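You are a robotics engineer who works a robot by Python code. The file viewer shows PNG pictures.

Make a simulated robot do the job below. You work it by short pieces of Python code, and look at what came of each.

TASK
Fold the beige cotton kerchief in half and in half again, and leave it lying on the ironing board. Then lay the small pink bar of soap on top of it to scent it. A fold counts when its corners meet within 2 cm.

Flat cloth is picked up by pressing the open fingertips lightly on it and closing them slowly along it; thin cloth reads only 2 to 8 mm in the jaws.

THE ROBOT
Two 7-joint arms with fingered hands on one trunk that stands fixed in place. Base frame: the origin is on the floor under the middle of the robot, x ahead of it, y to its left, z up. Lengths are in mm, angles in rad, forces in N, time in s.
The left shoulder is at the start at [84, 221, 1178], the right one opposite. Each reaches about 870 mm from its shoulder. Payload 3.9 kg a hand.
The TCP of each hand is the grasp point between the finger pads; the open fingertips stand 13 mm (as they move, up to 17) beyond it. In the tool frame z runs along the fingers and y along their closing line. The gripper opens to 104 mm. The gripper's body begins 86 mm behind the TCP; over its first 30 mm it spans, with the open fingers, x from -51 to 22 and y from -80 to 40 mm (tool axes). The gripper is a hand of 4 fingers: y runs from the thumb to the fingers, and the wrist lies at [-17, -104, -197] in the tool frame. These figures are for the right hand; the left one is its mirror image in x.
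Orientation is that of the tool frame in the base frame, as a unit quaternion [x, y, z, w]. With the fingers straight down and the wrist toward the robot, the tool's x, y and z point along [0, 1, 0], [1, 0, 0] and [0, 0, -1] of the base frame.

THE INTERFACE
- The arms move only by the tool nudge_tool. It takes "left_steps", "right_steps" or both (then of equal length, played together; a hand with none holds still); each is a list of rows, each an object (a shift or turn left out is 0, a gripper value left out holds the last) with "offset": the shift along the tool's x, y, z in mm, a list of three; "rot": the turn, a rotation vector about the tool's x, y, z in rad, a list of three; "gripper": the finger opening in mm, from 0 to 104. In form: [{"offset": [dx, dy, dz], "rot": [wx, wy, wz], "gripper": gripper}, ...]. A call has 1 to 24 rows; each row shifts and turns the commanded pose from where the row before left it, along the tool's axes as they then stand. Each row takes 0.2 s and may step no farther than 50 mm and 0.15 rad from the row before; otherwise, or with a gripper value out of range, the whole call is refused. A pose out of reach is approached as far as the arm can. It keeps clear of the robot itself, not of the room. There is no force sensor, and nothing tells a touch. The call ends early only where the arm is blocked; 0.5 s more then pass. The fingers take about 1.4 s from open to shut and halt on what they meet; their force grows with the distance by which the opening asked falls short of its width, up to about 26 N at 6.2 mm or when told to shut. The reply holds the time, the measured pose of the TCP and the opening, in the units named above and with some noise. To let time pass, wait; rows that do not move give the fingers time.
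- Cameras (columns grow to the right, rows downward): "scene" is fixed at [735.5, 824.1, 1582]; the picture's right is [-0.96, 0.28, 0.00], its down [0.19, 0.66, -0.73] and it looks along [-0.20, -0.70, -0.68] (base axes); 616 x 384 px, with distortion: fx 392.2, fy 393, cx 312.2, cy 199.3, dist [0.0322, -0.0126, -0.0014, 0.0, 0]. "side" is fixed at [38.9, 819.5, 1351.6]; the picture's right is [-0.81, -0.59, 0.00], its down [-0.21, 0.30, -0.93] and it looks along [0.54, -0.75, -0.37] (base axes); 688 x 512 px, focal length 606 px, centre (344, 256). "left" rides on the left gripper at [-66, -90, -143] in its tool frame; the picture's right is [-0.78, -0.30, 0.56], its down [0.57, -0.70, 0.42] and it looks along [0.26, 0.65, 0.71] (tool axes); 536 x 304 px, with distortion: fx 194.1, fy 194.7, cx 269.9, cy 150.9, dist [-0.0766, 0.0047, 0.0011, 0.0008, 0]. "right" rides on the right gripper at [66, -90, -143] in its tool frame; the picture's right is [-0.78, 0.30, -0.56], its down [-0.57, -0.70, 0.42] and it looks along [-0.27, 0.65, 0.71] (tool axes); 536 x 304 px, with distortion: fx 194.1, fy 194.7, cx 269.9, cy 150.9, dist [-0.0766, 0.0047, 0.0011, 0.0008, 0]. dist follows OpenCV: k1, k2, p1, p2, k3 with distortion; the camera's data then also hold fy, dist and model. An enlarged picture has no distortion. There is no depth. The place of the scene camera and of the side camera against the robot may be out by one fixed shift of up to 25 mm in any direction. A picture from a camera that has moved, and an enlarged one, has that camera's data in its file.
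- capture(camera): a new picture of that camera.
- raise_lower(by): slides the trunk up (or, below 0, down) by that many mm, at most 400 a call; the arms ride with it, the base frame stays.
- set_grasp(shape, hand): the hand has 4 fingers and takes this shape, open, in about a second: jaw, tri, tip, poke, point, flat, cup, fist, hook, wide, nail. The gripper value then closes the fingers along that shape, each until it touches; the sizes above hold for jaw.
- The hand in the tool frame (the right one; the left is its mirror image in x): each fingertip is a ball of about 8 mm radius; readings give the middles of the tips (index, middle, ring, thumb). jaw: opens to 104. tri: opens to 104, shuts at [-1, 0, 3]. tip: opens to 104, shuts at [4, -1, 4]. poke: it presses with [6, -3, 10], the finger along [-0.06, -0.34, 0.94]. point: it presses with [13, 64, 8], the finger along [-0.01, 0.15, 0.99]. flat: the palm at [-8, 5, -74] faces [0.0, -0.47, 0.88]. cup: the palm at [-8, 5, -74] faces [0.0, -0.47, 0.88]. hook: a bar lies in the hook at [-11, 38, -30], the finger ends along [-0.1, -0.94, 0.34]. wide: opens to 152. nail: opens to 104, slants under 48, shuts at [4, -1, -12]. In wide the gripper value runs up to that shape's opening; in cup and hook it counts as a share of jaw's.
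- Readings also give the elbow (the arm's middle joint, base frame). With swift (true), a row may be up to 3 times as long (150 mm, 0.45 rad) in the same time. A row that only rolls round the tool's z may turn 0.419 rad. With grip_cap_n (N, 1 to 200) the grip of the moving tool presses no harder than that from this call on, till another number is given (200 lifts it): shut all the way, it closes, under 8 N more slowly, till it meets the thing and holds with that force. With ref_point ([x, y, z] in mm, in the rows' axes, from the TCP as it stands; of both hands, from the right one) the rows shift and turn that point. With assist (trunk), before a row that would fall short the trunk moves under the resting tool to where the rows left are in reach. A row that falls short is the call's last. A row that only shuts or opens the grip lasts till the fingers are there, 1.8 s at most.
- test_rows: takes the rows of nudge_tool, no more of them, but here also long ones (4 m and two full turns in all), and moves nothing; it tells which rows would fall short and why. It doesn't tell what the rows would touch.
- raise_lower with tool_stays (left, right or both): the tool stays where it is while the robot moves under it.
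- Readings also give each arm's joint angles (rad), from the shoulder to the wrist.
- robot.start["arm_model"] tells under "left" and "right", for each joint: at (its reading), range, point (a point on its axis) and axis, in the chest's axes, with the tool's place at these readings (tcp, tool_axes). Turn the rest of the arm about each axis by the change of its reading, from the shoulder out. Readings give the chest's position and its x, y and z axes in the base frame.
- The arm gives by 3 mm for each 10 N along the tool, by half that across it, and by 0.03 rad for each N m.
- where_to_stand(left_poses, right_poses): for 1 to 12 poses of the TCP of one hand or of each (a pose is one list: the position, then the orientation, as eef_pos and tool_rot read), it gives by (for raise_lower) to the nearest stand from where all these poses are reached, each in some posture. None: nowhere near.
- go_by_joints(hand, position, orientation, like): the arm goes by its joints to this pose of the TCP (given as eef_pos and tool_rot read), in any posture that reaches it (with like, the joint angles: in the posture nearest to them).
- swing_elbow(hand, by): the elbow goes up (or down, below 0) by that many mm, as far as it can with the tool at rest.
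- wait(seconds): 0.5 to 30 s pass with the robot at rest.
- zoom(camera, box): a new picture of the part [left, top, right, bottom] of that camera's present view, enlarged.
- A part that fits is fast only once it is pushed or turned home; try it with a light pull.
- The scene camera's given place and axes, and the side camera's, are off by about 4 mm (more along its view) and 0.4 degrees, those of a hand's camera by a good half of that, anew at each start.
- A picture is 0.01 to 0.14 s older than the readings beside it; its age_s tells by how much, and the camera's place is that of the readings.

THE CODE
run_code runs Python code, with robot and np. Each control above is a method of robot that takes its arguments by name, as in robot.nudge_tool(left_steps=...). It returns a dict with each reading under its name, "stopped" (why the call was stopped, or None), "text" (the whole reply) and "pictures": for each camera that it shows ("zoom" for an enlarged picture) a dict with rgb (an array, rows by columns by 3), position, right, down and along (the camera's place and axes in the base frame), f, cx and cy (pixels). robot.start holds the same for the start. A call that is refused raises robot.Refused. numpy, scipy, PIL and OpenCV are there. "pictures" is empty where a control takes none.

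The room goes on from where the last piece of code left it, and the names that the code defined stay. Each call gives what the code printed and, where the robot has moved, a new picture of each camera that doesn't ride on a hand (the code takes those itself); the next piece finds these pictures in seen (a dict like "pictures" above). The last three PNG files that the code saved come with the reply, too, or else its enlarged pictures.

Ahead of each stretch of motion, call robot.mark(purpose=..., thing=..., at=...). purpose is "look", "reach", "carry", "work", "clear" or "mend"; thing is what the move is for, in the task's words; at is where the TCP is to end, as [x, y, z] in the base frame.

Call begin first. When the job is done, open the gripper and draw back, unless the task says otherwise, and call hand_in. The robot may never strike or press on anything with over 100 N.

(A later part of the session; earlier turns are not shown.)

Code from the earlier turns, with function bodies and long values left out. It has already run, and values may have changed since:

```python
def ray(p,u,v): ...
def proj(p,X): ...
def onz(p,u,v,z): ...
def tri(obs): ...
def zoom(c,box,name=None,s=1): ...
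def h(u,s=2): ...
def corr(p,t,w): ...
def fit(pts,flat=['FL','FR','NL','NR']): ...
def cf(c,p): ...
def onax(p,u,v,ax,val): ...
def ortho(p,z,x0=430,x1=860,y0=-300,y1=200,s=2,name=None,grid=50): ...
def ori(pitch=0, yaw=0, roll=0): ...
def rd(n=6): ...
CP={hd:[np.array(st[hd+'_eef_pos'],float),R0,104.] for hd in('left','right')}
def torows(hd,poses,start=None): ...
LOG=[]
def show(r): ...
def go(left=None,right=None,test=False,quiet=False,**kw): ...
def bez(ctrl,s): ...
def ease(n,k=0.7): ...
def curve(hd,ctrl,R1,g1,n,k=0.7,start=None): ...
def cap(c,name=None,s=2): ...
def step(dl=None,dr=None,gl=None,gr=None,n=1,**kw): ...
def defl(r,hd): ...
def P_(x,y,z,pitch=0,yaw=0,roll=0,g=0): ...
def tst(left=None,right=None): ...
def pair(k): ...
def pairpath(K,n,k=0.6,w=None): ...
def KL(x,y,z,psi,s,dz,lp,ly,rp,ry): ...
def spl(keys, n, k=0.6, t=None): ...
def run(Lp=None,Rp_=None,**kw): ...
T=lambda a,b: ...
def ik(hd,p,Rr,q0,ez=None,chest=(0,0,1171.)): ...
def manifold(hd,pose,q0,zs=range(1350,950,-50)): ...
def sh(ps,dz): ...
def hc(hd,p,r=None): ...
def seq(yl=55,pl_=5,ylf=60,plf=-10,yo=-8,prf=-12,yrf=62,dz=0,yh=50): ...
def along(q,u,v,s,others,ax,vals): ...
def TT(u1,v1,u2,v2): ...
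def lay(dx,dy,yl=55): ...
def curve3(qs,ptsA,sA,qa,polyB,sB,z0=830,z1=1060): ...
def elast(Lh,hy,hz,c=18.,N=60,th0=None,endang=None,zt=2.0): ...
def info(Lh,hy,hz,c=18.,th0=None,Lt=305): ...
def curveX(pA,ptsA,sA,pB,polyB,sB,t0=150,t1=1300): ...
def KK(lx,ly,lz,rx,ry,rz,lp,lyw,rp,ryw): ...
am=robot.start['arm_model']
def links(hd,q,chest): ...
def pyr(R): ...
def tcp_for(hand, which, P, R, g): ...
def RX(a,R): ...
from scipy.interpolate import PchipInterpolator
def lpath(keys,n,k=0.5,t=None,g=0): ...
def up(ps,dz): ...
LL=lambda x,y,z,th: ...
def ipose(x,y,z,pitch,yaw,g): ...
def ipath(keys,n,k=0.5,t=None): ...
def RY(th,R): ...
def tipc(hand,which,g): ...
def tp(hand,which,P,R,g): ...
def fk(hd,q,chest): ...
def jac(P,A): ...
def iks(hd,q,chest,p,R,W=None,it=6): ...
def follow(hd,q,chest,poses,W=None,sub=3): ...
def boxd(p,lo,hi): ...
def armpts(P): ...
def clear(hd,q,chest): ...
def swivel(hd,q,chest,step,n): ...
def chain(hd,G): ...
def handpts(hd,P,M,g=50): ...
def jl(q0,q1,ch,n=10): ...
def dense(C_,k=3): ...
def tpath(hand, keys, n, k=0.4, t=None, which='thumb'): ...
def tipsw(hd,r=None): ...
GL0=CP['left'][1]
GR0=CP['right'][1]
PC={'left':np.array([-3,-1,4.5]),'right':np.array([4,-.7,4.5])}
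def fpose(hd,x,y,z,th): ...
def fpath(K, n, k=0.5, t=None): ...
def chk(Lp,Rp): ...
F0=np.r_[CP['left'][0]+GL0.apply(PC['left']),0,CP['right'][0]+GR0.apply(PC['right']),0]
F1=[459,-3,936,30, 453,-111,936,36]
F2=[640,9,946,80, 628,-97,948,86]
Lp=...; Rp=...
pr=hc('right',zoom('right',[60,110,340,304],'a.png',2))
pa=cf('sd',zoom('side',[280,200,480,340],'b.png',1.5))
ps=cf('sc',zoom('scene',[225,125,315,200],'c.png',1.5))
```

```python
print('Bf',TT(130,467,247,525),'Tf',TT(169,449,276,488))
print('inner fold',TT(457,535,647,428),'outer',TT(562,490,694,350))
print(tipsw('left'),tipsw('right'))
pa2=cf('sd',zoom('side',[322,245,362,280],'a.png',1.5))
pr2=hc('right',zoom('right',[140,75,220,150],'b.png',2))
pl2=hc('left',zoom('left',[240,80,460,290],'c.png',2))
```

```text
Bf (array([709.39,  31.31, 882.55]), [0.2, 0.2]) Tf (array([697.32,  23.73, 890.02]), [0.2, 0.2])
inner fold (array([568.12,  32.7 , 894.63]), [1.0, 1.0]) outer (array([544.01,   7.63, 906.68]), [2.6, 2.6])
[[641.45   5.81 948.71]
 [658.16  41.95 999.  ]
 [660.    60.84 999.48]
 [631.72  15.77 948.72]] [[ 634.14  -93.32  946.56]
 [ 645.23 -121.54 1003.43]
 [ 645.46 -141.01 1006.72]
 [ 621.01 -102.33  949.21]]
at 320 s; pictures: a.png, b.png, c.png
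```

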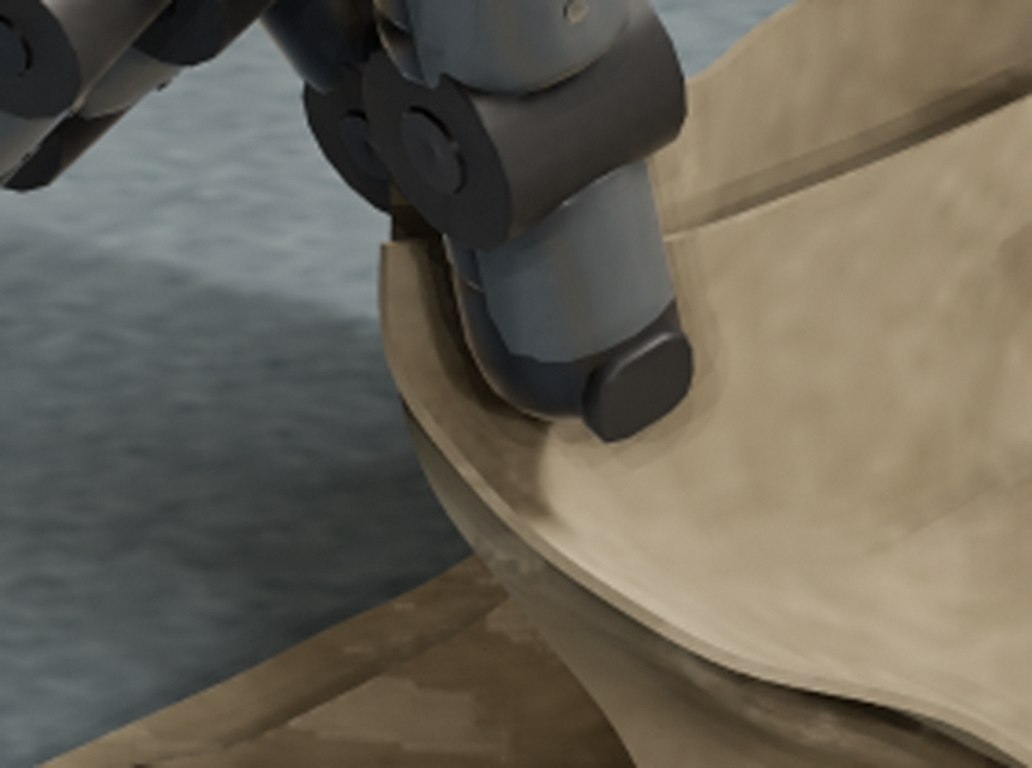

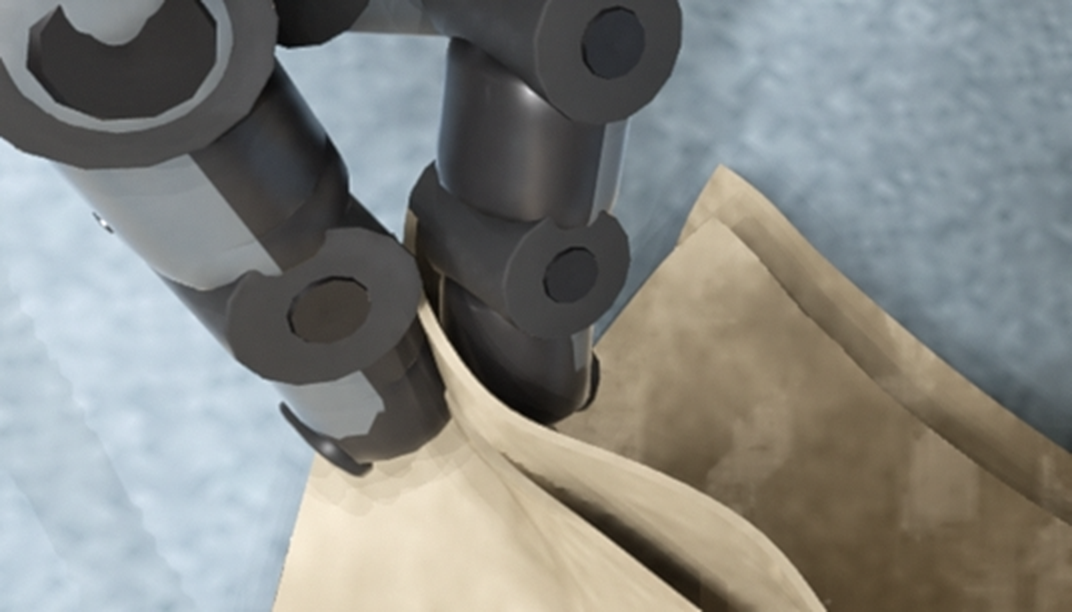

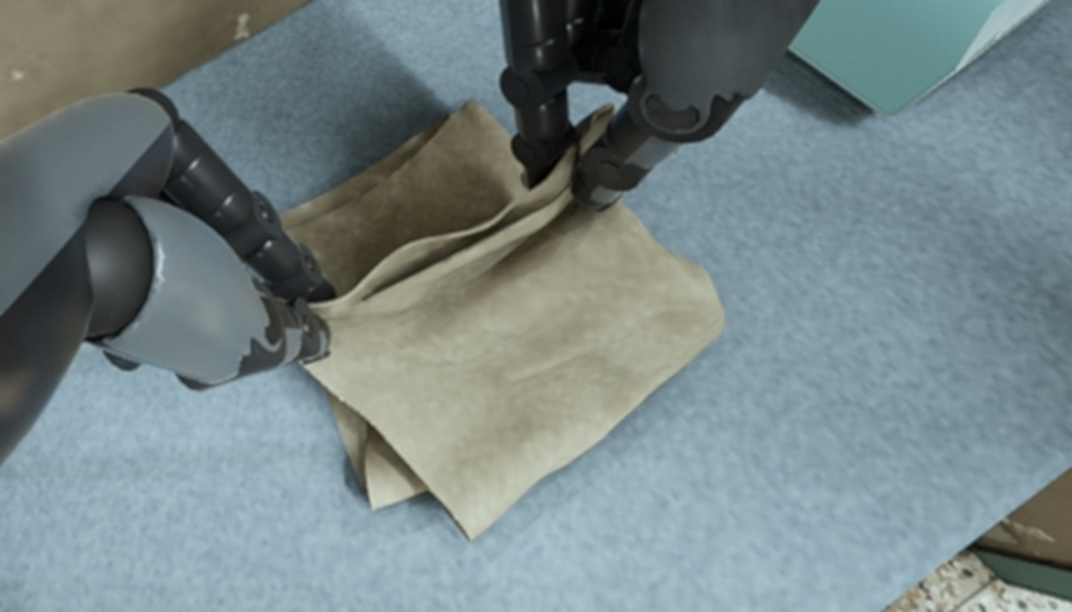

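```python
Tside=[(169,449),(200,472),(270,497),(340,522),(420,556),(445,561),(457,540),(450,518),(435,514),(422,528),(400,502),(365,470),(350,435),(320,398),(298,360),(290,320)]
Tsc=[(276,488),(340,489),(400,478),(480,468),(540,462),(600,458),(630,455),(646,438),(641,420),(615,414),(590,431),(540,420),(490,414),(455,411),(435,396),(420,378),(411,350)]
def polymatch(A,B,n=60):
    # monotone matching of two polylines (scene, side) by least ray distance
    def rs(P,n):
        P=np.array(P,float);s=np.r_[0,np.cumsum(np.linalg.norm(np.diff(P,axis=0),axis=1))];t=np.linspace(0,s[-1],n);return np.stack([np.interp(t,s,P[:,i]) for i in(0,1)],1)
    A=rs(A,n);B=rs(B,4*n)
    RA=[ray(ps,h(u,1.5),h(v,1.5)) for u,v in A];RB=[ray(pa,h(u,1.5),h(v,1.5)) for u,v in B]
    oa=RA[0][0];ob=RB[0][0];da=np.array([x[1]/np.linalg.norm(x[1]) for x in RA]);db=np.array([x[1]/np.linalg.norm(x[1]) for x in RB])
    N=np.cross(da[:,None],db[None]);D=np.abs(N@(ob-oa))/np.linalg.norm(N,axis=2)
    C_=D.copy()**2;Bk=np.zeros(D.shape,int)
    for i in range(1,n):
        for j in range(4*n):
            k0=max(0,j-14);c=C_[i-1,k0:j+1]+0.02*(np.arange(k0,j+1)-(j-4))**2;k=np.argmin(c);C_[i,j]+=c[k];Bk[i,j]=k0+k
    j=np.argmin(C_[-1]);o=[]
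    for i in range(n-1,-1,-1):
        X,e=TT(*B[j],*A[i]);o.append(np.r_[X,e[0]]);j=Bk[i,j]
    return np.array(o[::-1])
ET=polymatch(Tsc,Tside,40);print(np.round(ET[::2],1));print(np.linalg.norm(np.diff(ET[:,:3],axis=0),axis=1).sum())
Bside=[(530,548),(555,530),(563,495),(552,468),(530,460),(480,455),(430,428),(370,412),(325,385),(298,355),(290,314)]
Bsc=[(650,403),(680,387),(694,355),(685,328),(660,325),(620,343),(560,347),(510,361),(460,355),(430,338)]
EB=polymatch(Bsc,Bside,24);print(np.round(EB[::2],1));print(np.linalg.norm(np.diff(EB[:,:3],axis=0),axis=1).sum())
for x in(636,640,644): print('Bn',onax(pa2,h(385,1.5),h(242,1.5),0,x))
print('Fn',tri([(pl2,h(610),h(104)),(pa,h(513,1.5),h(188,1.5))]),'Ff',tri([(pl2,h(473),h(101)),(pr,h(800),h(122))]))
for z in(890,895,898):print(onz(pl2,h(473),h(101),z))
print('outer fold right end',[np.round(onz(pl2,h(722),h(318),z)) for z in(890,900)],tri([(pl2,h(722),h(322)),(pa,h(726,1.5),h(385,1.5))]))
```

```text
[[697.   18.7 885.5   0.1]
 [685.4  18.1 881.6   0.1]
 [674.2  24.  884.4   0.1]
 [662.4  24.  884.1   0. ]
 [650.3  22.5 882.6   0. ]
 [638.6  25.  883.6   0. ]
 [626.7  25.9 883.5   0.1]
 [615.1  28.8 884.7   0. ]
 [603.3  30.3 884.4   0. ]
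 [591.8  33.7 885.5   0. ]
 [579.9  35.7 885.6   0. ]
 [569.4  33.7 889.4   0.1]
 [573.6  26.4 894.8   0.2]
 [584.4  25.8 892.7   0.2]
 [594.5  18.6 889.1   0.1]
 [604.7   9.9 887.6   0.1]
 [614.9  -1.5 882.7   0. ]
 [625.5 -11.2 879.2   0.2]
 [635.7  -7.3 892.1   0. ]
 [642.6   5.4 916.5   0.2]]
279.96516203090164
[[559.4   1.1 879.4   1.5]
 [550.9   8.7 888.2   0.1]
 [544.9   5.9 897.1   0.3]
 [546.2   4.1 909.9   0. ]
 [557.5   7.3 916.6   0. ]
 [569.   11.4 916.5   0.1]
 [581.3  17.5 921.9   0. ]
 [592.4  18.  923.9   0.1]
 [603.9  21.7 925.8   0.1]
 [615.8  28.8 931.8   0.3]
 [626.1  27.3 934.2   0. ]
 [635.4  26.4 940.2   0. ]]
153.72686428263876
Bn [636.    33.16 959.94]
Bn [640.    27.79 957.3 ]
Bn [644.    22.41 954.66]
Fn (array([ 641.34, -117.77,  960.72]), [1.8, 1.8]) Ff (array([674.33, -90.74, 943.97]), [1.6, 1.6])
[ 699.09 -120.21  890.  ]
[ 696.96 -117.53  895.  ]
[ 695.68 -115.93  898.  ]
outer fold right end [array([ 555., -135.,  890.]), array([ 557., -129.,  900.])] (array([ 555.39, -128.62,  897.66]), [0.2, 0.2])
at 320 s; pictures: none, as the robot has not moved
```

```python
paW,psW=pa,ps
pa=cf('sd',zoom('side',[328,252,398,308],'a.png',1.5))
ps=cf('sc',zoom('scene',[254,160,302,192],'b.png',1.5))
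pl3=hc('left',zoom('left',[280,170,380,280],'c.png',2))
```

```text
at 320 s; pictures: a.png, b.png, c.png
```

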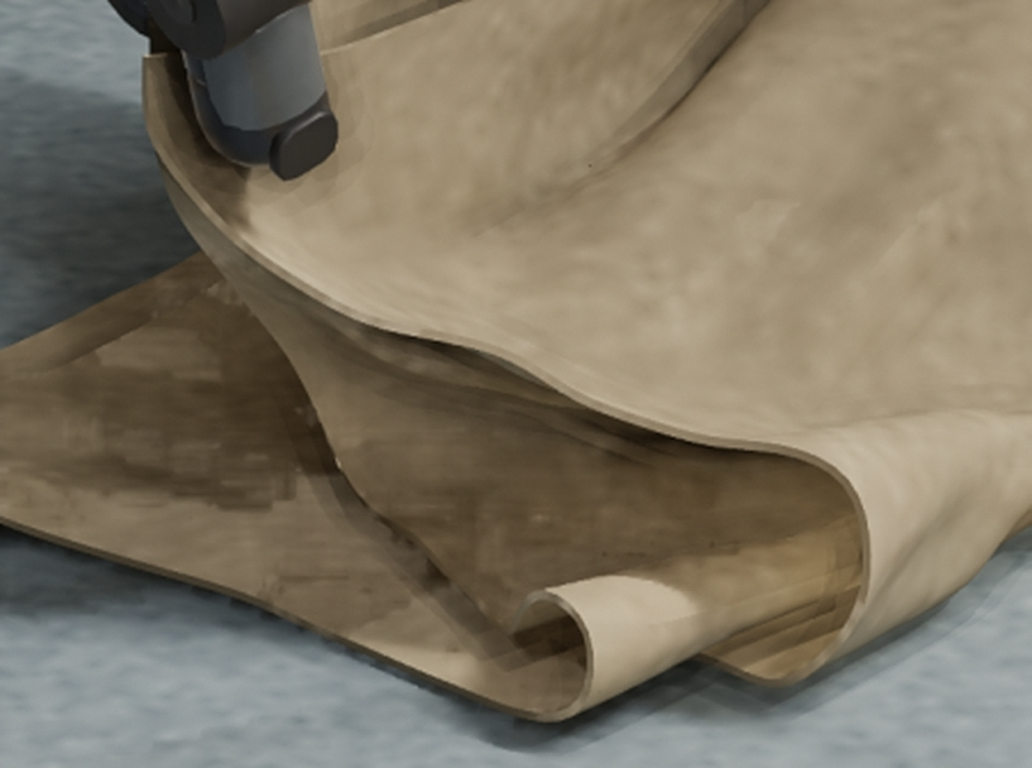

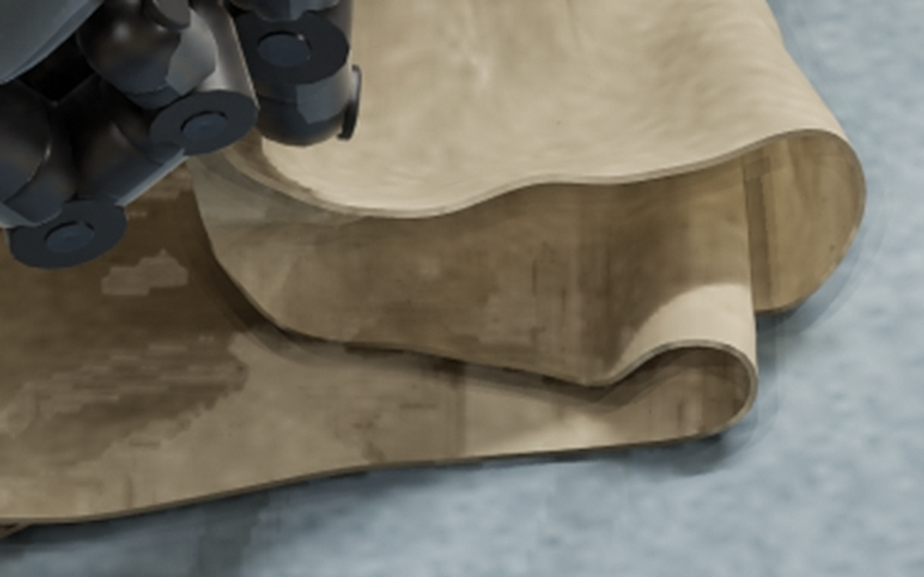

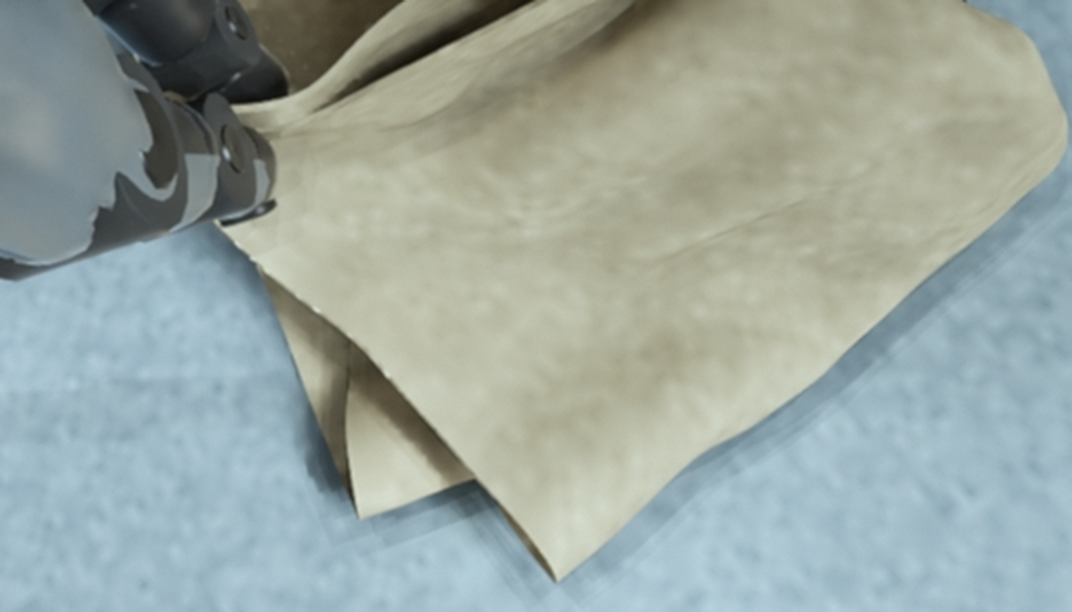

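```python
Tside=[(380,655),(470,697),(540,720),(575,710),(590,665),(580,615),(548,593),(525,605),(510,637),(440,570),(375,508),(340,468),(318,415),(295,368),(255,315),(205,250),(165,175)]
Tsc=[(460,458),(600,447),(700,437),(740,418),(756,380),(742,352),(700,342),(660,350),(630,372),(600,386),(500,370),(420,352),(330,341),(280,327),(240,292),(212,250),(195,190)]
ET=polymatch(Tsc,Tside,44);print(np.round(ET[::2],1));print(np.linalg.norm(np.diff(ET[::2,:3],axis=0),axis=1).sum())
Bside=[(700,655),(760,682),(800,678),(840,640),(866,570),(855,495),(820,460),(770,448),(690,438),(600,408),(540,375),(480,348),(380,325),(300,288),(230,235),(175,178),(148,120),(146,57)]
Bsc=[(760,313),(800,302),(840,262),(863,200),(853,155),(820,132),(780,133),(720,160),(640,180),(540,182),(480,200),(420,215),(350,212),(290,197),(245,170),(220,150)]
EB=polymatch(Bsc,Bside,36);print(np.round(EB[::2],1));print(np.linalg.norm(np.diff(EB[::2,:3],axis=0),axis=1).sum())
```

```text
[[610.4  18.5 876.3   1. ]
 [604.7  26.1 881.3   0.5]
 [598.8  32.  884.9   0.1]
 [592.1  33.5 885.2   0. ]
 [585.   33.4 884.2   0. ]
 [578.2  35.  884.9   0.1]
 [571.3  34.1 885.9   0. ]
 [567.8  33.2 892.4   0.1]
 [571.1  29.4 896.1   0.1]
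 [578.   29.2 898.3   0.2]
 [583.6  25.2 892.6   0.2]
 [588.9  19.8 885.8   0.5]
 [594.3  11.4 881.4   0.2]
 [600.2   5.4 879.2   0.1]
 [606.4   1.8 879.5   0. ]
 [612.9  -0.9 880.8   0. ]
 [619.1  -6.  879.4   0. ]
 [625.4 -10.2 878.9   0.1]
 [632.   -9.4 883.8   0.1]
 [637.1  -7.8 892.2   0. ]
 [640.9  -4.3 903.4   0.1]
 [644.2   8.7 922.3   0.2]]
191.39152195552413
[[562.   12.6 887.4   0.1]
 [553.7   8.6 885.7   0.1]
 [548.    8.1 891.    0. ]
 [544.8   7.1 898.6   0. ]
 [544.9   5.9 907.2   0. ]
 [549.8   4.2 913.3   0.1]
 [558.1   7.1 916.2   0.1]
 [566.   10.4 916.5   0.1]
 [574.3  14.4 918.8   0. ]
 [583.1  20.6 924.1   0.2]
 [590.7  21.2 926.    0. ]
 [597.8  19.7 925.4   0.1]
 [605.4  21.7 925.9   0.1]
 [613.7  27.3 930.2   0.1]
 [620.   22.  927.6   0.3]
 [626.7  18.6 927.6   0.3]
 [633.8  21.4 933.8   0. ]
 [639.9  24.3 942.3   0.1]]
152.26041961612273
at 320 s; pictures: none, as the robot has not moved
```

```python
F3=[674,9.5,920,82, 661,-97,925,88]
Lp,Rp=fpath([F2,[659,9,937,81,646,-97,940,87],F3],6,0.6)
chk(Lp,Rp)
robot.mark(purpose='work',thing='beige cotton kerchief',at=[float(x) for x in Lp[-1][0]])
r=run(Lp,Rp)
print(tipsw('left'),tipsw('right'))
pa=cf('sd',zoom('side',[295,240,395,315],'a.png',1.5))
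ps=cf('sc',zoom('scene',[232,150,302,198],'b.png',2))
pl=hc('left',zoom('left',[240,80,460,290],'c.png',2))
```

```text
left {'cup': 629, 'cab': 181, 'brd': 194, 'cam': 219} lim 1.02 E [368.0, 297.0, 1222.0] [ 1.38  0.64 -1.51  1.24  1.59 -0.82  0.88]
right {'cup': 184, 'cab': 177, 'brd': 210, 'cam': 221} lim 0.64 E [327.0, -331.0, 1123.0] [ 0.95  0.62 -0.85  1.38  1.01 -1.32  0.8 ]
left p [676.4  14.  922.2] err [-0.25  0.48 -0.46] rot err mrad [ 2.07 -2.78 -0.07] gap 0.1 elbow [369.8, 298.6, 1221.1]
   tips [[-6.5, 1.8, 4.3], [11.6, -2.4, -57.1], [29.3, -3.8, -63.8], [2.3, -9.0, 4.4]] tipz [920.01 969.78 970.21 920.32] j [1.38, 0.64, -1.5, 1.25, 1.58, -0.83, 0.88]
right p [662.2 -99.8 927.9] err [-1.02  1.82 -0.34] rot err mrad [-0.43  1.81  2.22] gap 0.0 elbow [327.5, -331.4, 1122.7]
   tips [[6.5, 6.1, 4.1], [-11.5, -2.4, -57.2], [-30.1, -4.5, -63.5], [-1.7, -7.8, 4.2]] tipz [923.17 979.63 982.95 926.36] j [0.95, 0.62, -0.85, 1.38, 1.0, -1.32, 0.8]
t 321.8 stopped None chest [0.4, -0.2, 1235.2]
[[676.28   6.31 920.01]
 [694.53  42.43 969.78]
 [696.4   61.31 970.21]
 [666.56  16.28 920.32]] [[ 666.46  -92.33  923.17]
 [ 679.75 -120.43  979.63]
 [ 680.09 -139.9   982.95]
 [ 653.44 -101.33  926.36]]
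at 322 s; pictures: scene, side, a.png, b.png, c.png
```

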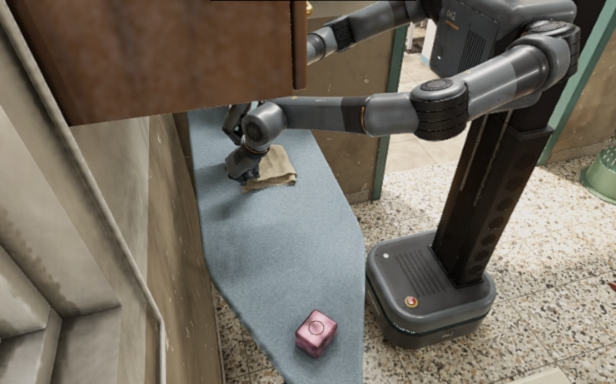

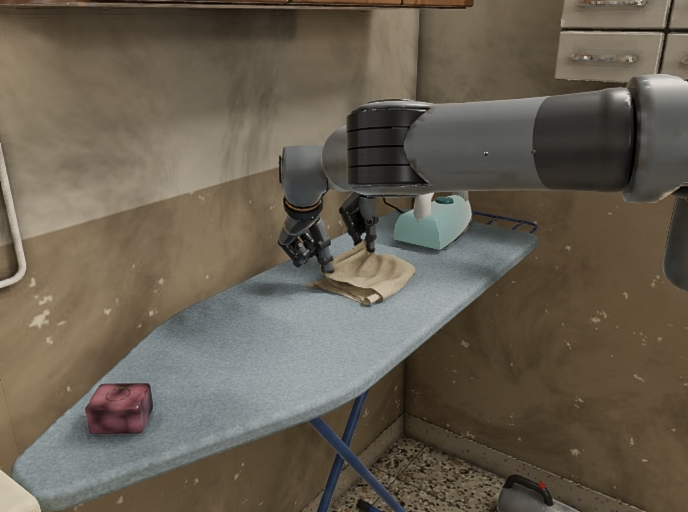

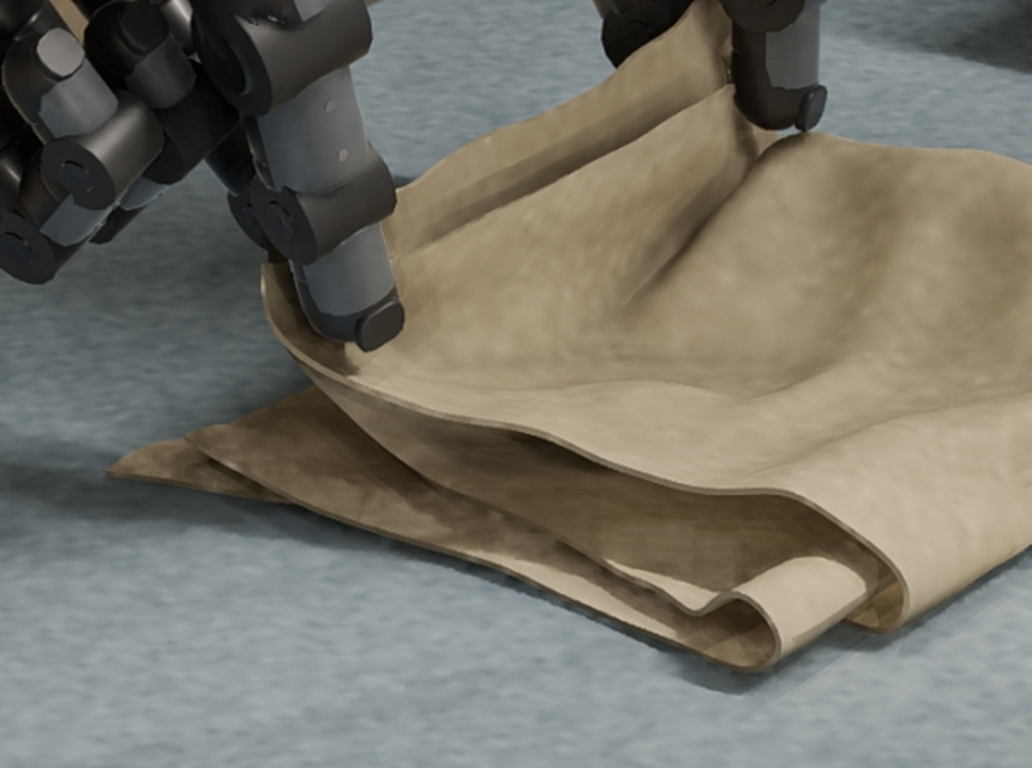

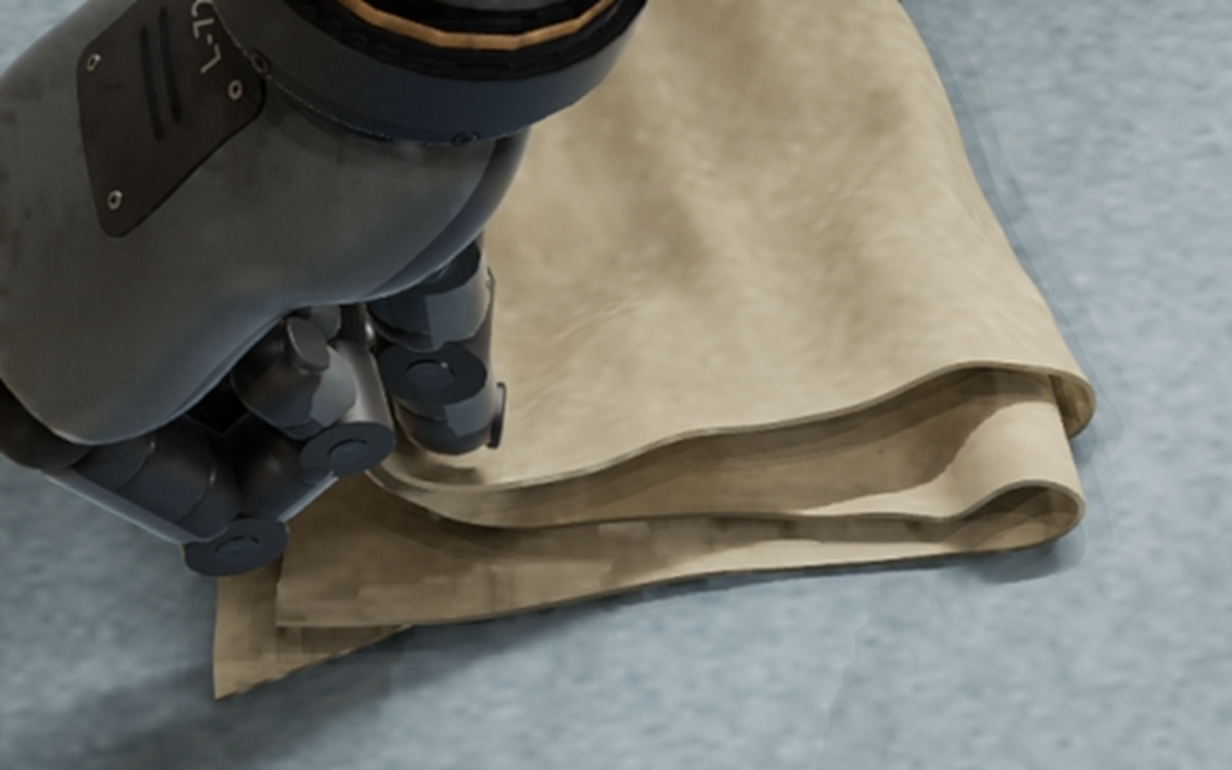

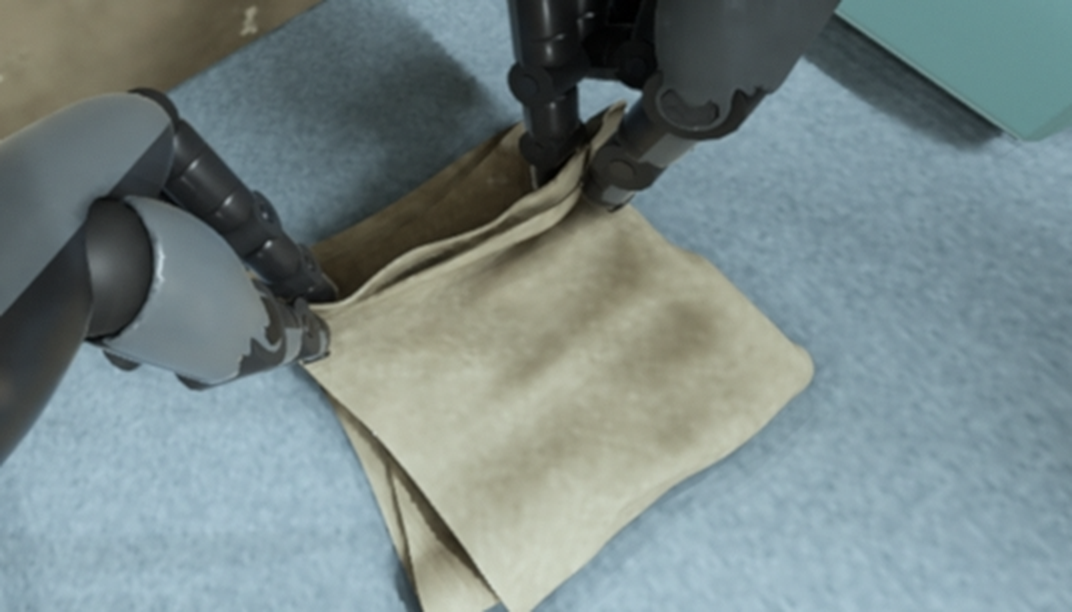

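```python
ps_keep=ps
def T2(u1,v1,u2,v2,s1=1.5,s2=2): return tri([(pa,h(u1,s1),h(v1,s1)),(ps,h(u2,s2),h(v2,s2))])
print('Bf',T2(107,472,216,697),'Tf',T2(184,436,277,622))
print('inner',T2(778,642,1083,505),'outer',T2(907,598,1094,402))
k=1.5/2
Tside=[(620,622),(700,657),(748,672),(772,662),(778,640),(765,608),(740,592),(718,598),(700,612),(660,592),(605,565),(540,530),(480,502),(430,480),(380,445),(335,405),(300,365)]
Tsc=[(800,567),(930,557),(1020,547),(1062,535),(1083,508),(1070,488),(1040,481),(1005,489),(975,508),(940,518),(860,514),(760,513),(680,514),(600,521),(530,527),(470,524),(420,505),(380,480)]
ET=polymatch([(u*k,v*k) for u,v in Tsc],Tside,40) if False else None
def pm2(A,B,n):
    global TT
    old=TT
    A=[((u+.5)*k-.5,(v+.5)*k-.5) for u,v in A];return polymatch(A,B,n)
ET=pm2(Tsc,Tside,40);print(np.round(ET[::2],1))
Bside=[(850,620),(880,632),(900,622),(907,598),(893,568),(850,532),(805,497),(775,490),(720,492),(660,480),(600,457),(545,431),(500,423),(440,414),(370,394),(310,365),(275,335),(262,300),(262,266)]
Bsc=[(1068,437),(1086,425),(1094,402),(1080,378),(1040,368),(990,363),(950,368),(900,392),(840,412),(770,425),(690,433),(640,452),(580,474),(520,485),(460,488),(410,478),(380,460)]
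EB=pm2(Bsc,Bside,36);print(np.round(EB[::2],1));print(np.linalg.norm(np.diff(EB[::2,:3],axis=0),axis=1).sum())
for x in(672,676,680): print('Bn',onax(pa,h(262,1.5),h(266,1.5),0,x))
pr2=hc('right',zoom('right',[140,75,220,150],'b.png',2))
pl2=hc('left',zoom('left',[330,100,400,160],'c.png',2))
pa2=cf('sd',zoom('side',[305,250,345,285],'a.png',1.5))
```

```text
Bf (array([709.52,  31.63, 882.41]), [0.3, 0.3]) Tf (array([697.39,  24.39, 889.92]), [0.5, 0.5])
inner (array([562.73,  33.76, 890.54]), [0.4, 0.4]) outer (array([553.96,   7.66, 890.68]), [0.7, 0.7])
[[608.2  15.4 873.6   1.2]
 [600.9  25.2 880.1   0.5]
 [593.4  32.9 884.9   0.1]
 [584.6  33.8 884.5   0. ]
 [575.5  33.7 883.6   0.1]
 [566.7  34.2 884.9   0.1]
 [564.1  32.1 891.7   0.1]
 [572.8  33.3 896.6   0.1]
 [580.2  29.7 890.5   0.1]
 [589.7  32.8 893.2   0.2]
 [597.7  27.6 891.2   0. ]
 [605.7  22.5 889.2   0. ]
 [614.   18.5 888.    0. ]
 [622.6  16.6 888.4   0. ]
 [631.3  15.  888.7   0. ]
 [640.3  15.8 890.5   0. ]
 [649.1  14.6 890.7   0.1]
 [657.3  11.  890.1   0.5]
 [665.6  10.  892.9   0.2]
 [673.6  15.5 903.7   0.1]]
[[559.2   9.4 884.7   0.1]
 [554.    7.6 889.8   0.2]
 [558.9   5.8 895.7   0.1]
 [567.4   9.1 902.4   0.3]
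 [576.1  13.4 907.5   0.1]
 [583.3  11.7 905.    0. ]
 [590.9  13.2 903.9   0. ]
 [599.   15.7 904.6   0.1]
 [607.2  19.1 907.3   0.1]
 [615.4  22.4 910.4   0.1]
 [622.7  20.6 909.7   0.1]
 [630.2  20.7 909.    0. ]
 [637.8  22.6 908.9   0. ]
 [645.7  27.2 911.1   0. ]
 [653.2  27.3 911.2   0. ]
 [660.8  28.4 913.1   0.1]
 [668.   27.8 914.7   0.1]
 [674.5  26.3 917.5   0.1]]
142.9208626762245
Bn [672.    32.5  932.38]
Bn [676.    27.44 929.71]
Bn [680.    22.37 927.05]
at 322 s; pictures: b.png, c.png, a.png
```

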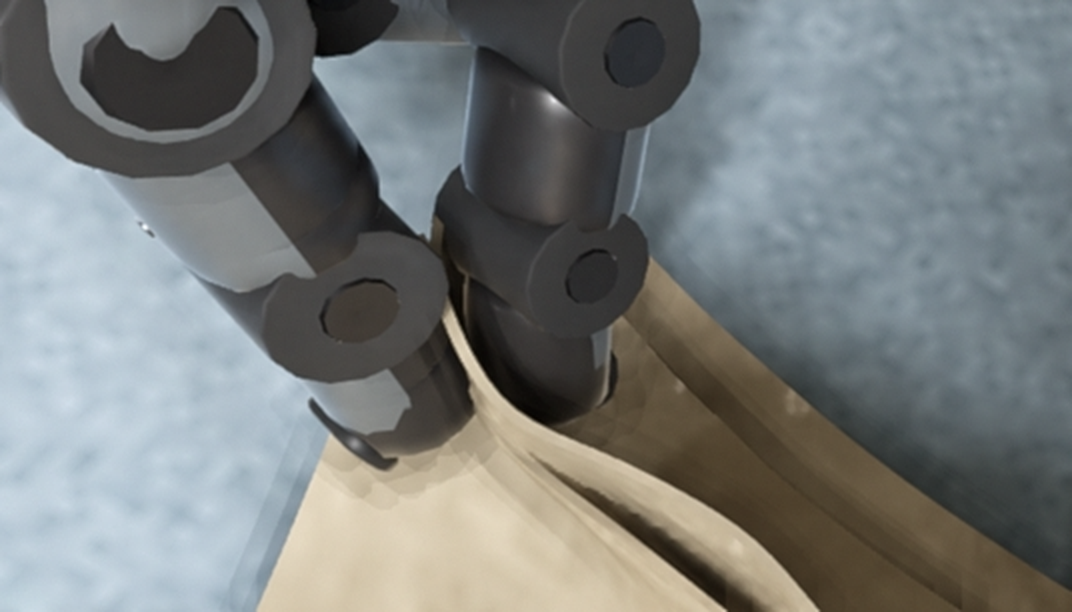

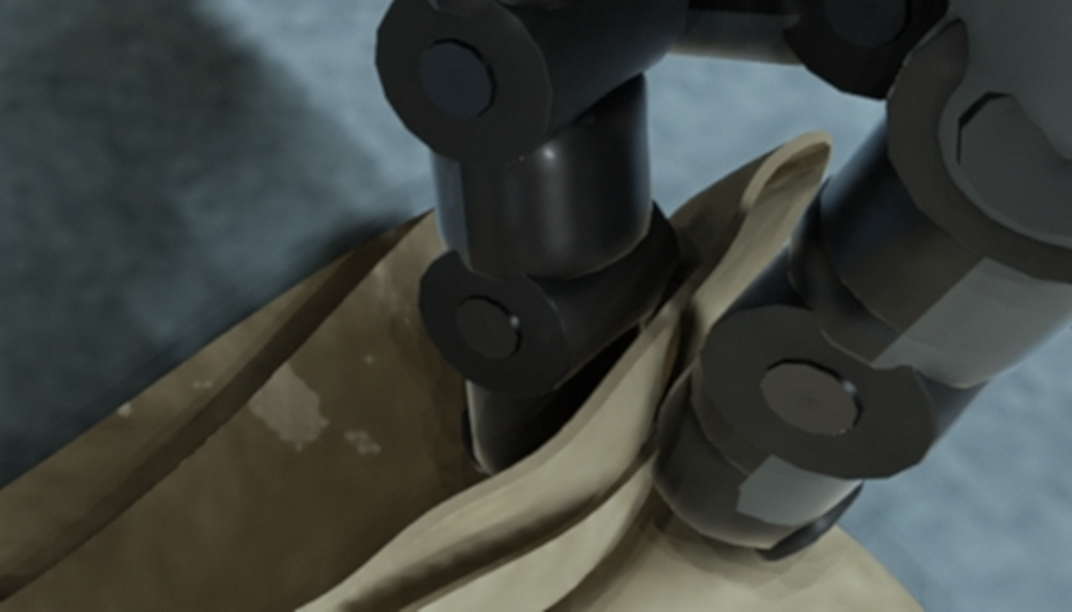

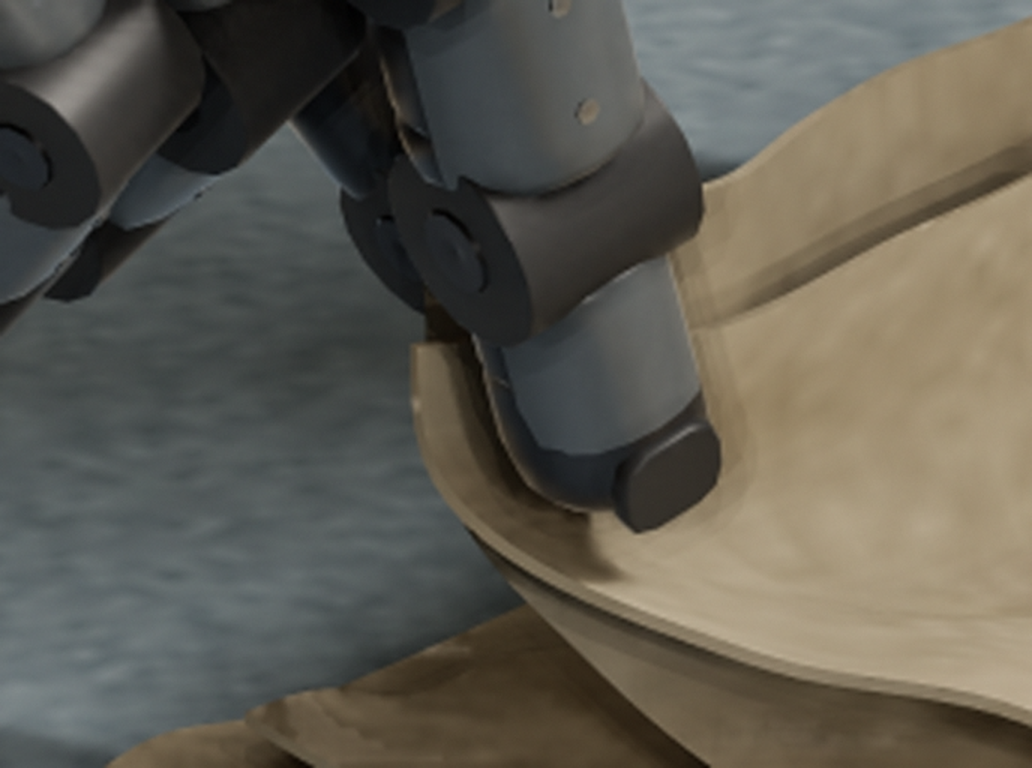

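```python
F4=[687,11.5,901,84, 672,-95.5,908,90]
Lp,Rp=fpath([F3,[682,10.5,909,83,668,-96,915,89],F4],4,0.6)
chk(Lp,Rp)
robot.mark(purpose='work',thing='beige cotton kerchief',at=[float(x) for x in Lp[-1][0]])
r=run(Lp,Rp)
print(tipsw('left'),tipsw('right'))
pa=cf('sd',zoom('side',[295,240,395,315],'a.png',1.5))
ps=cf('sc',zoom('scene',[232,150,302,198],'b.png',2))
pl=hc('left',zoom('left',[240,80,460,304],'c.png',2))
```

```text
left {'cup': 646, 'cab': 194, 'brd': 175, 'cam': 201} lim 0.93 E [372.0, 272.0, 1204.0] [ 1.35  0.53 -1.47  1.05  1.66 -0.86  0.75]
right {'cup': 208, 'cab': 201, 'brd': 193, 'cam': 205} lim 0.69 E [336.0, -312.0, 1124.0] [ 0.99  0.56 -0.87  1.24  1.03 -1.3   0.74]
left p [688.3  15.7 903. ] err [-1.44  0.18 -0.57] rot err mrad [ 0.43  2.31 -5.14] gap 0.1 elbow [372.6, 274.6, 1206.8]
   tips [[-6.5, 1.8, 4.3], [11.6, -2.4, -57.1], [29.3, -3.8, -63.8], [2.3, -9.0, 4.4]] tipz [900.83 949.77 950.1  901.51] j [1.35, 0.53, -1.46, 1.05, 1.65, -0.87, 0.75]
right p [673.5 -98.3 909.7] err [-0.83  1.82 -1.46] rot err mrad [-0.91 -4.12  1.97] gap 0.0 elbow [334.0, -311.1, 1122.1]
   tips [[6.5, 6.1, 4.1], [-11.5, -2.4, -57.2], [-30.1, -4.5, -63.5], [-1.7, -7.8, 4.2]] tipz [904.84 960.92 964.23 908.41] j [0.98, 0.56, -0.87, 1.25, 1.02, -1.3, 0.75]
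t 323.1 stopped None chest [0.4, -0.2, 1235.2]
[[688.05   8.01 900.83]
 [708.46  44.11 949.77]
 [710.44  62.98 950.1 ]
 [678.4   18.03 901.51]] [[ 677.63  -90.84  904.84]
 [ 692.53 -118.91  960.92]
 [ 692.97 -138.37  964.23]
 [ 664.7   -99.82  908.41]]
at 323 s; pictures: scene, side, a.png, b.png, c.png
```

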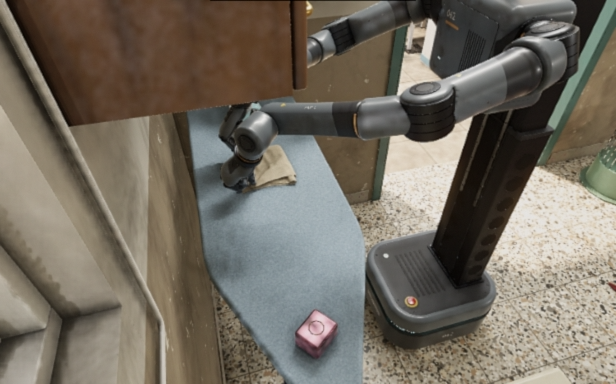

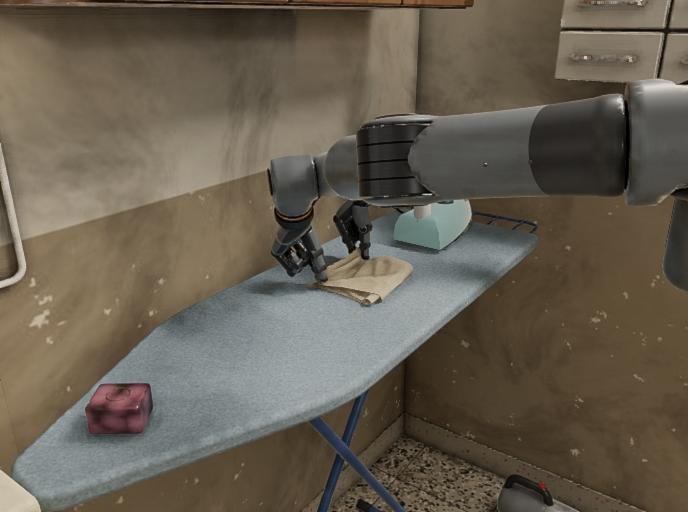

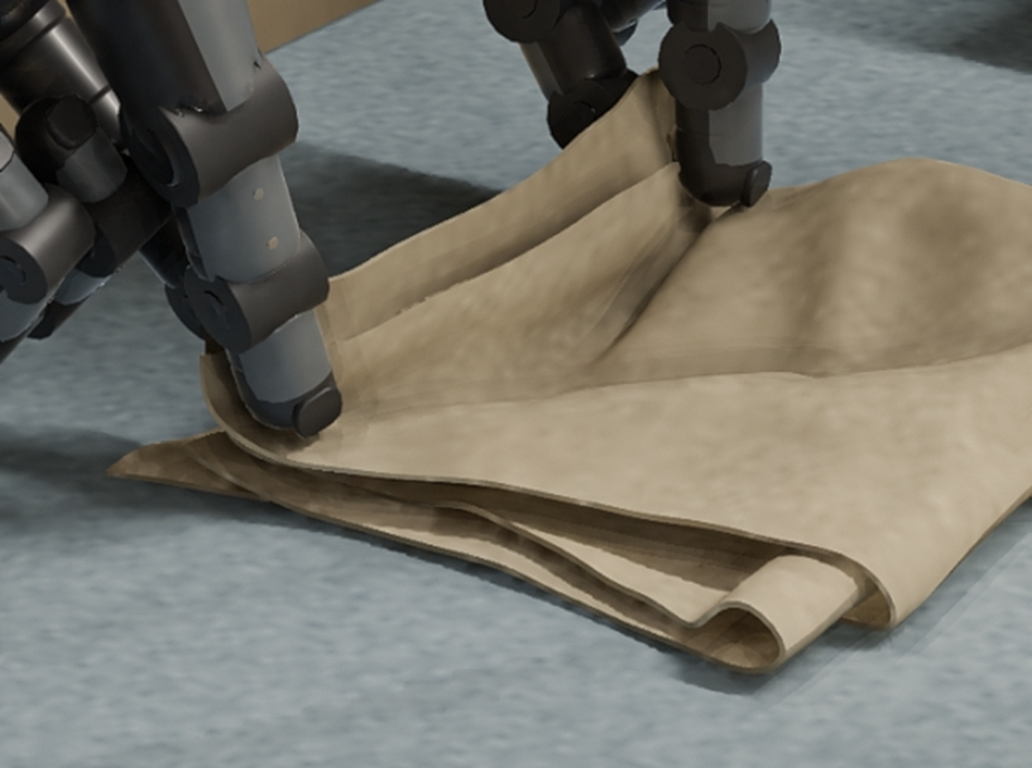

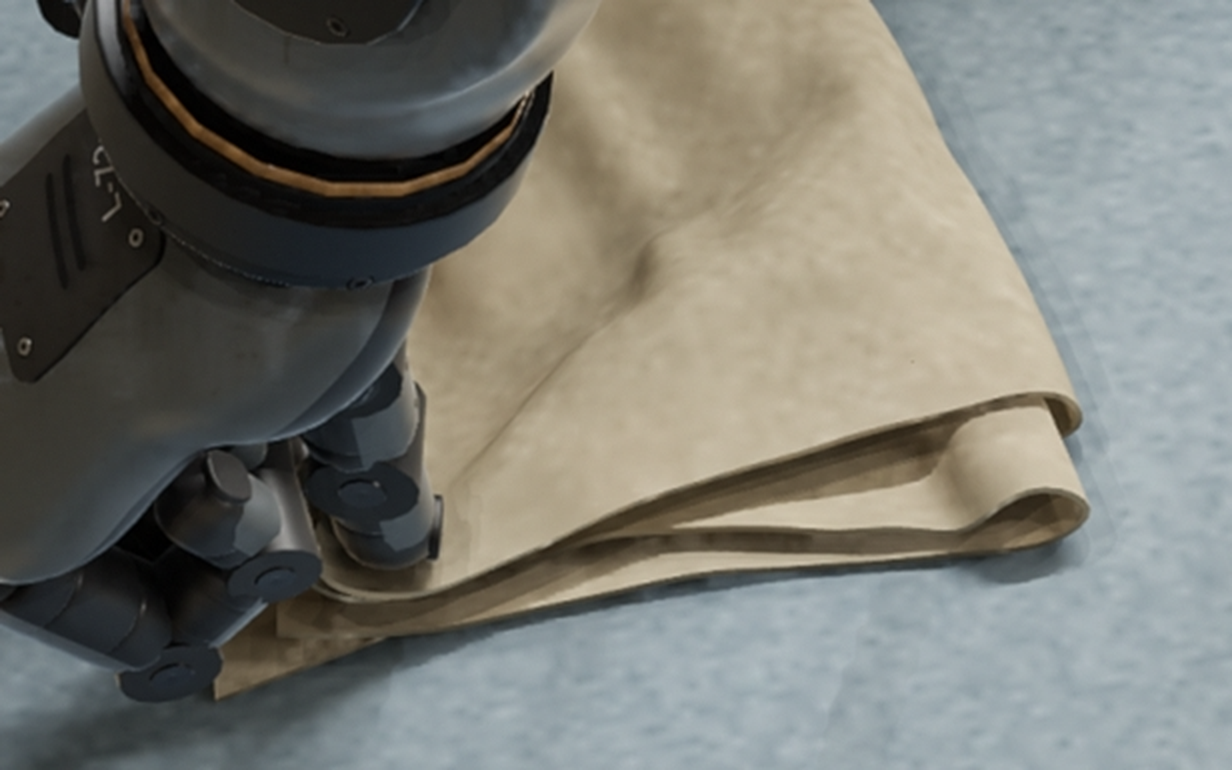

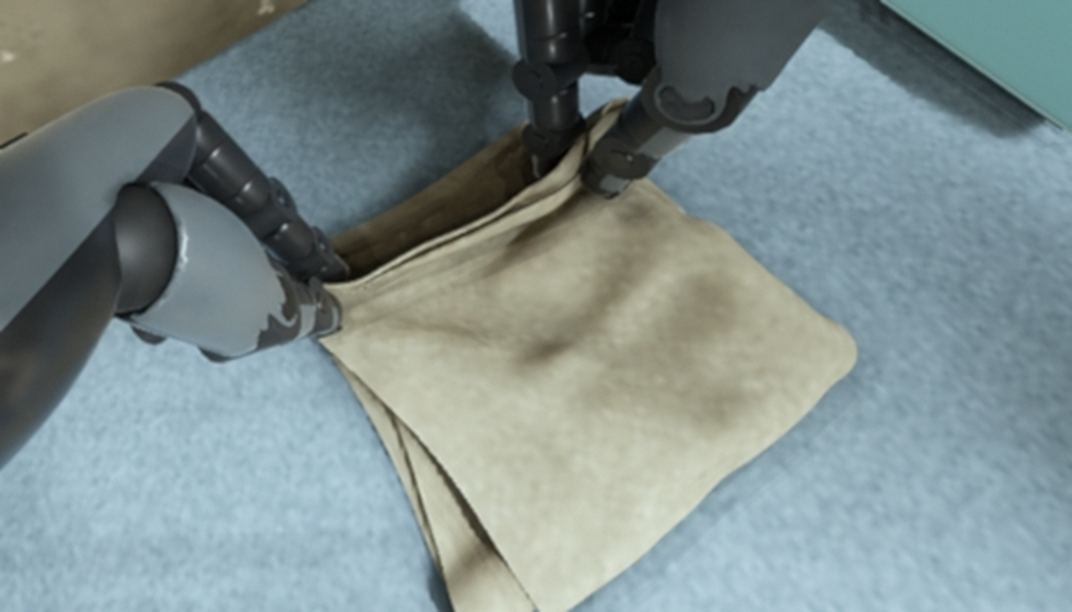

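```python
print('Bf',T2(107,472,216,697))
print('inner',T2(780,645,1087,510),'outer',T2(892,608,1081,414))
Bside=[(845,618),(885,628),(893,608),(875,578),(840,553),(780,540),(700,522),(620,510),(540,495),(470,482),(380,473),(300,466),(250,448),(215,420),(202,385),(202,356)]
Bsc=[(1062,436),(1078,427),(1080,408),(1060,395),(1030,393),(980,402),(900,422),(800,452),(700,480),(620,510),(560,540),(490,572),(430,596),(370,601),(330,596),(315,585)]
EB=pm2(Bsc,Bside,36);print(np.round(EB[::2],1));print(np.linalg.norm(np.diff(EB[::2,:3],axis=0),axis=1).sum())
for x in(686,688,690,692): print('Bn',onax(pa,h(202,1.5),h(356,1.5),0,x))
print('Fn',tri([(pl,h(622),h(99)),(pa,h(658,1.5),h(69,1.5))]))
print('fold right end',[np.round(onz(pl,h(856),h(355),z)) for z in(890,897)])
pr2=hc('right',zoom('right',[100,60,340,304],'b.png',2))
pa2=cf('sd',zoom('side',[298,265,348,302],'a.png',1.5))
pl2=hc('left',zoom('left',[330,100,400,160],'c.png',2))
```

```text
Bf (array([709.52,  31.63, 882.41]), [0.3, 0.3])
inner (array([562.17,  34.28, 890.09]), [0.7, 0.7]) outer (array([556.46,   8.08, 888.56]), [0.4, 0.4])
[[560.6  10.5 886.    0. ]
 [558.    7.4 890.6   0.1]
 [567.1  12.3 898.4   0.2]
 [575.4  12.1 897.9   0.1]
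 [583.6  12.3 897.5   0. ]
 [591.8  12.7 897.1   0. ]
 [600.   13.3 896.4   0. ]
 [608.2  13.9 895.7   0.1]
 [616.1  13.4 894.5   0.1]
 [624.3  14.2 894.1   0. ]
 [632.5  16.9 894.6   0.1]
 [640.7  19.7 894.8   0.1]
 [648.6  23.1 894.8   0.1]
 [656.6  26.2 894.9   0. ]
 [664.5  28.2 894.2   0.1]
 [672.7  34.  897.3   0.2]
 [679.9  28.2 893.9   0.6]
 [686.9  19.4 888.8   0.6]]
151.8063427958619
Bn [686.    32.37 911.72]
Bn [688.    29.89 910.35]
Bn [690.    27.41 908.99]
Bn [692.    24.93 907.62]
Fn (array([ 683.85, -113.21,  923.65]), [3.9, 3.9])
fold right end [array([ 567., -136.,  890.]), array([ 570., -130.,  897.])]
at 323 s; pictures: b.png, a.png, c.png
```

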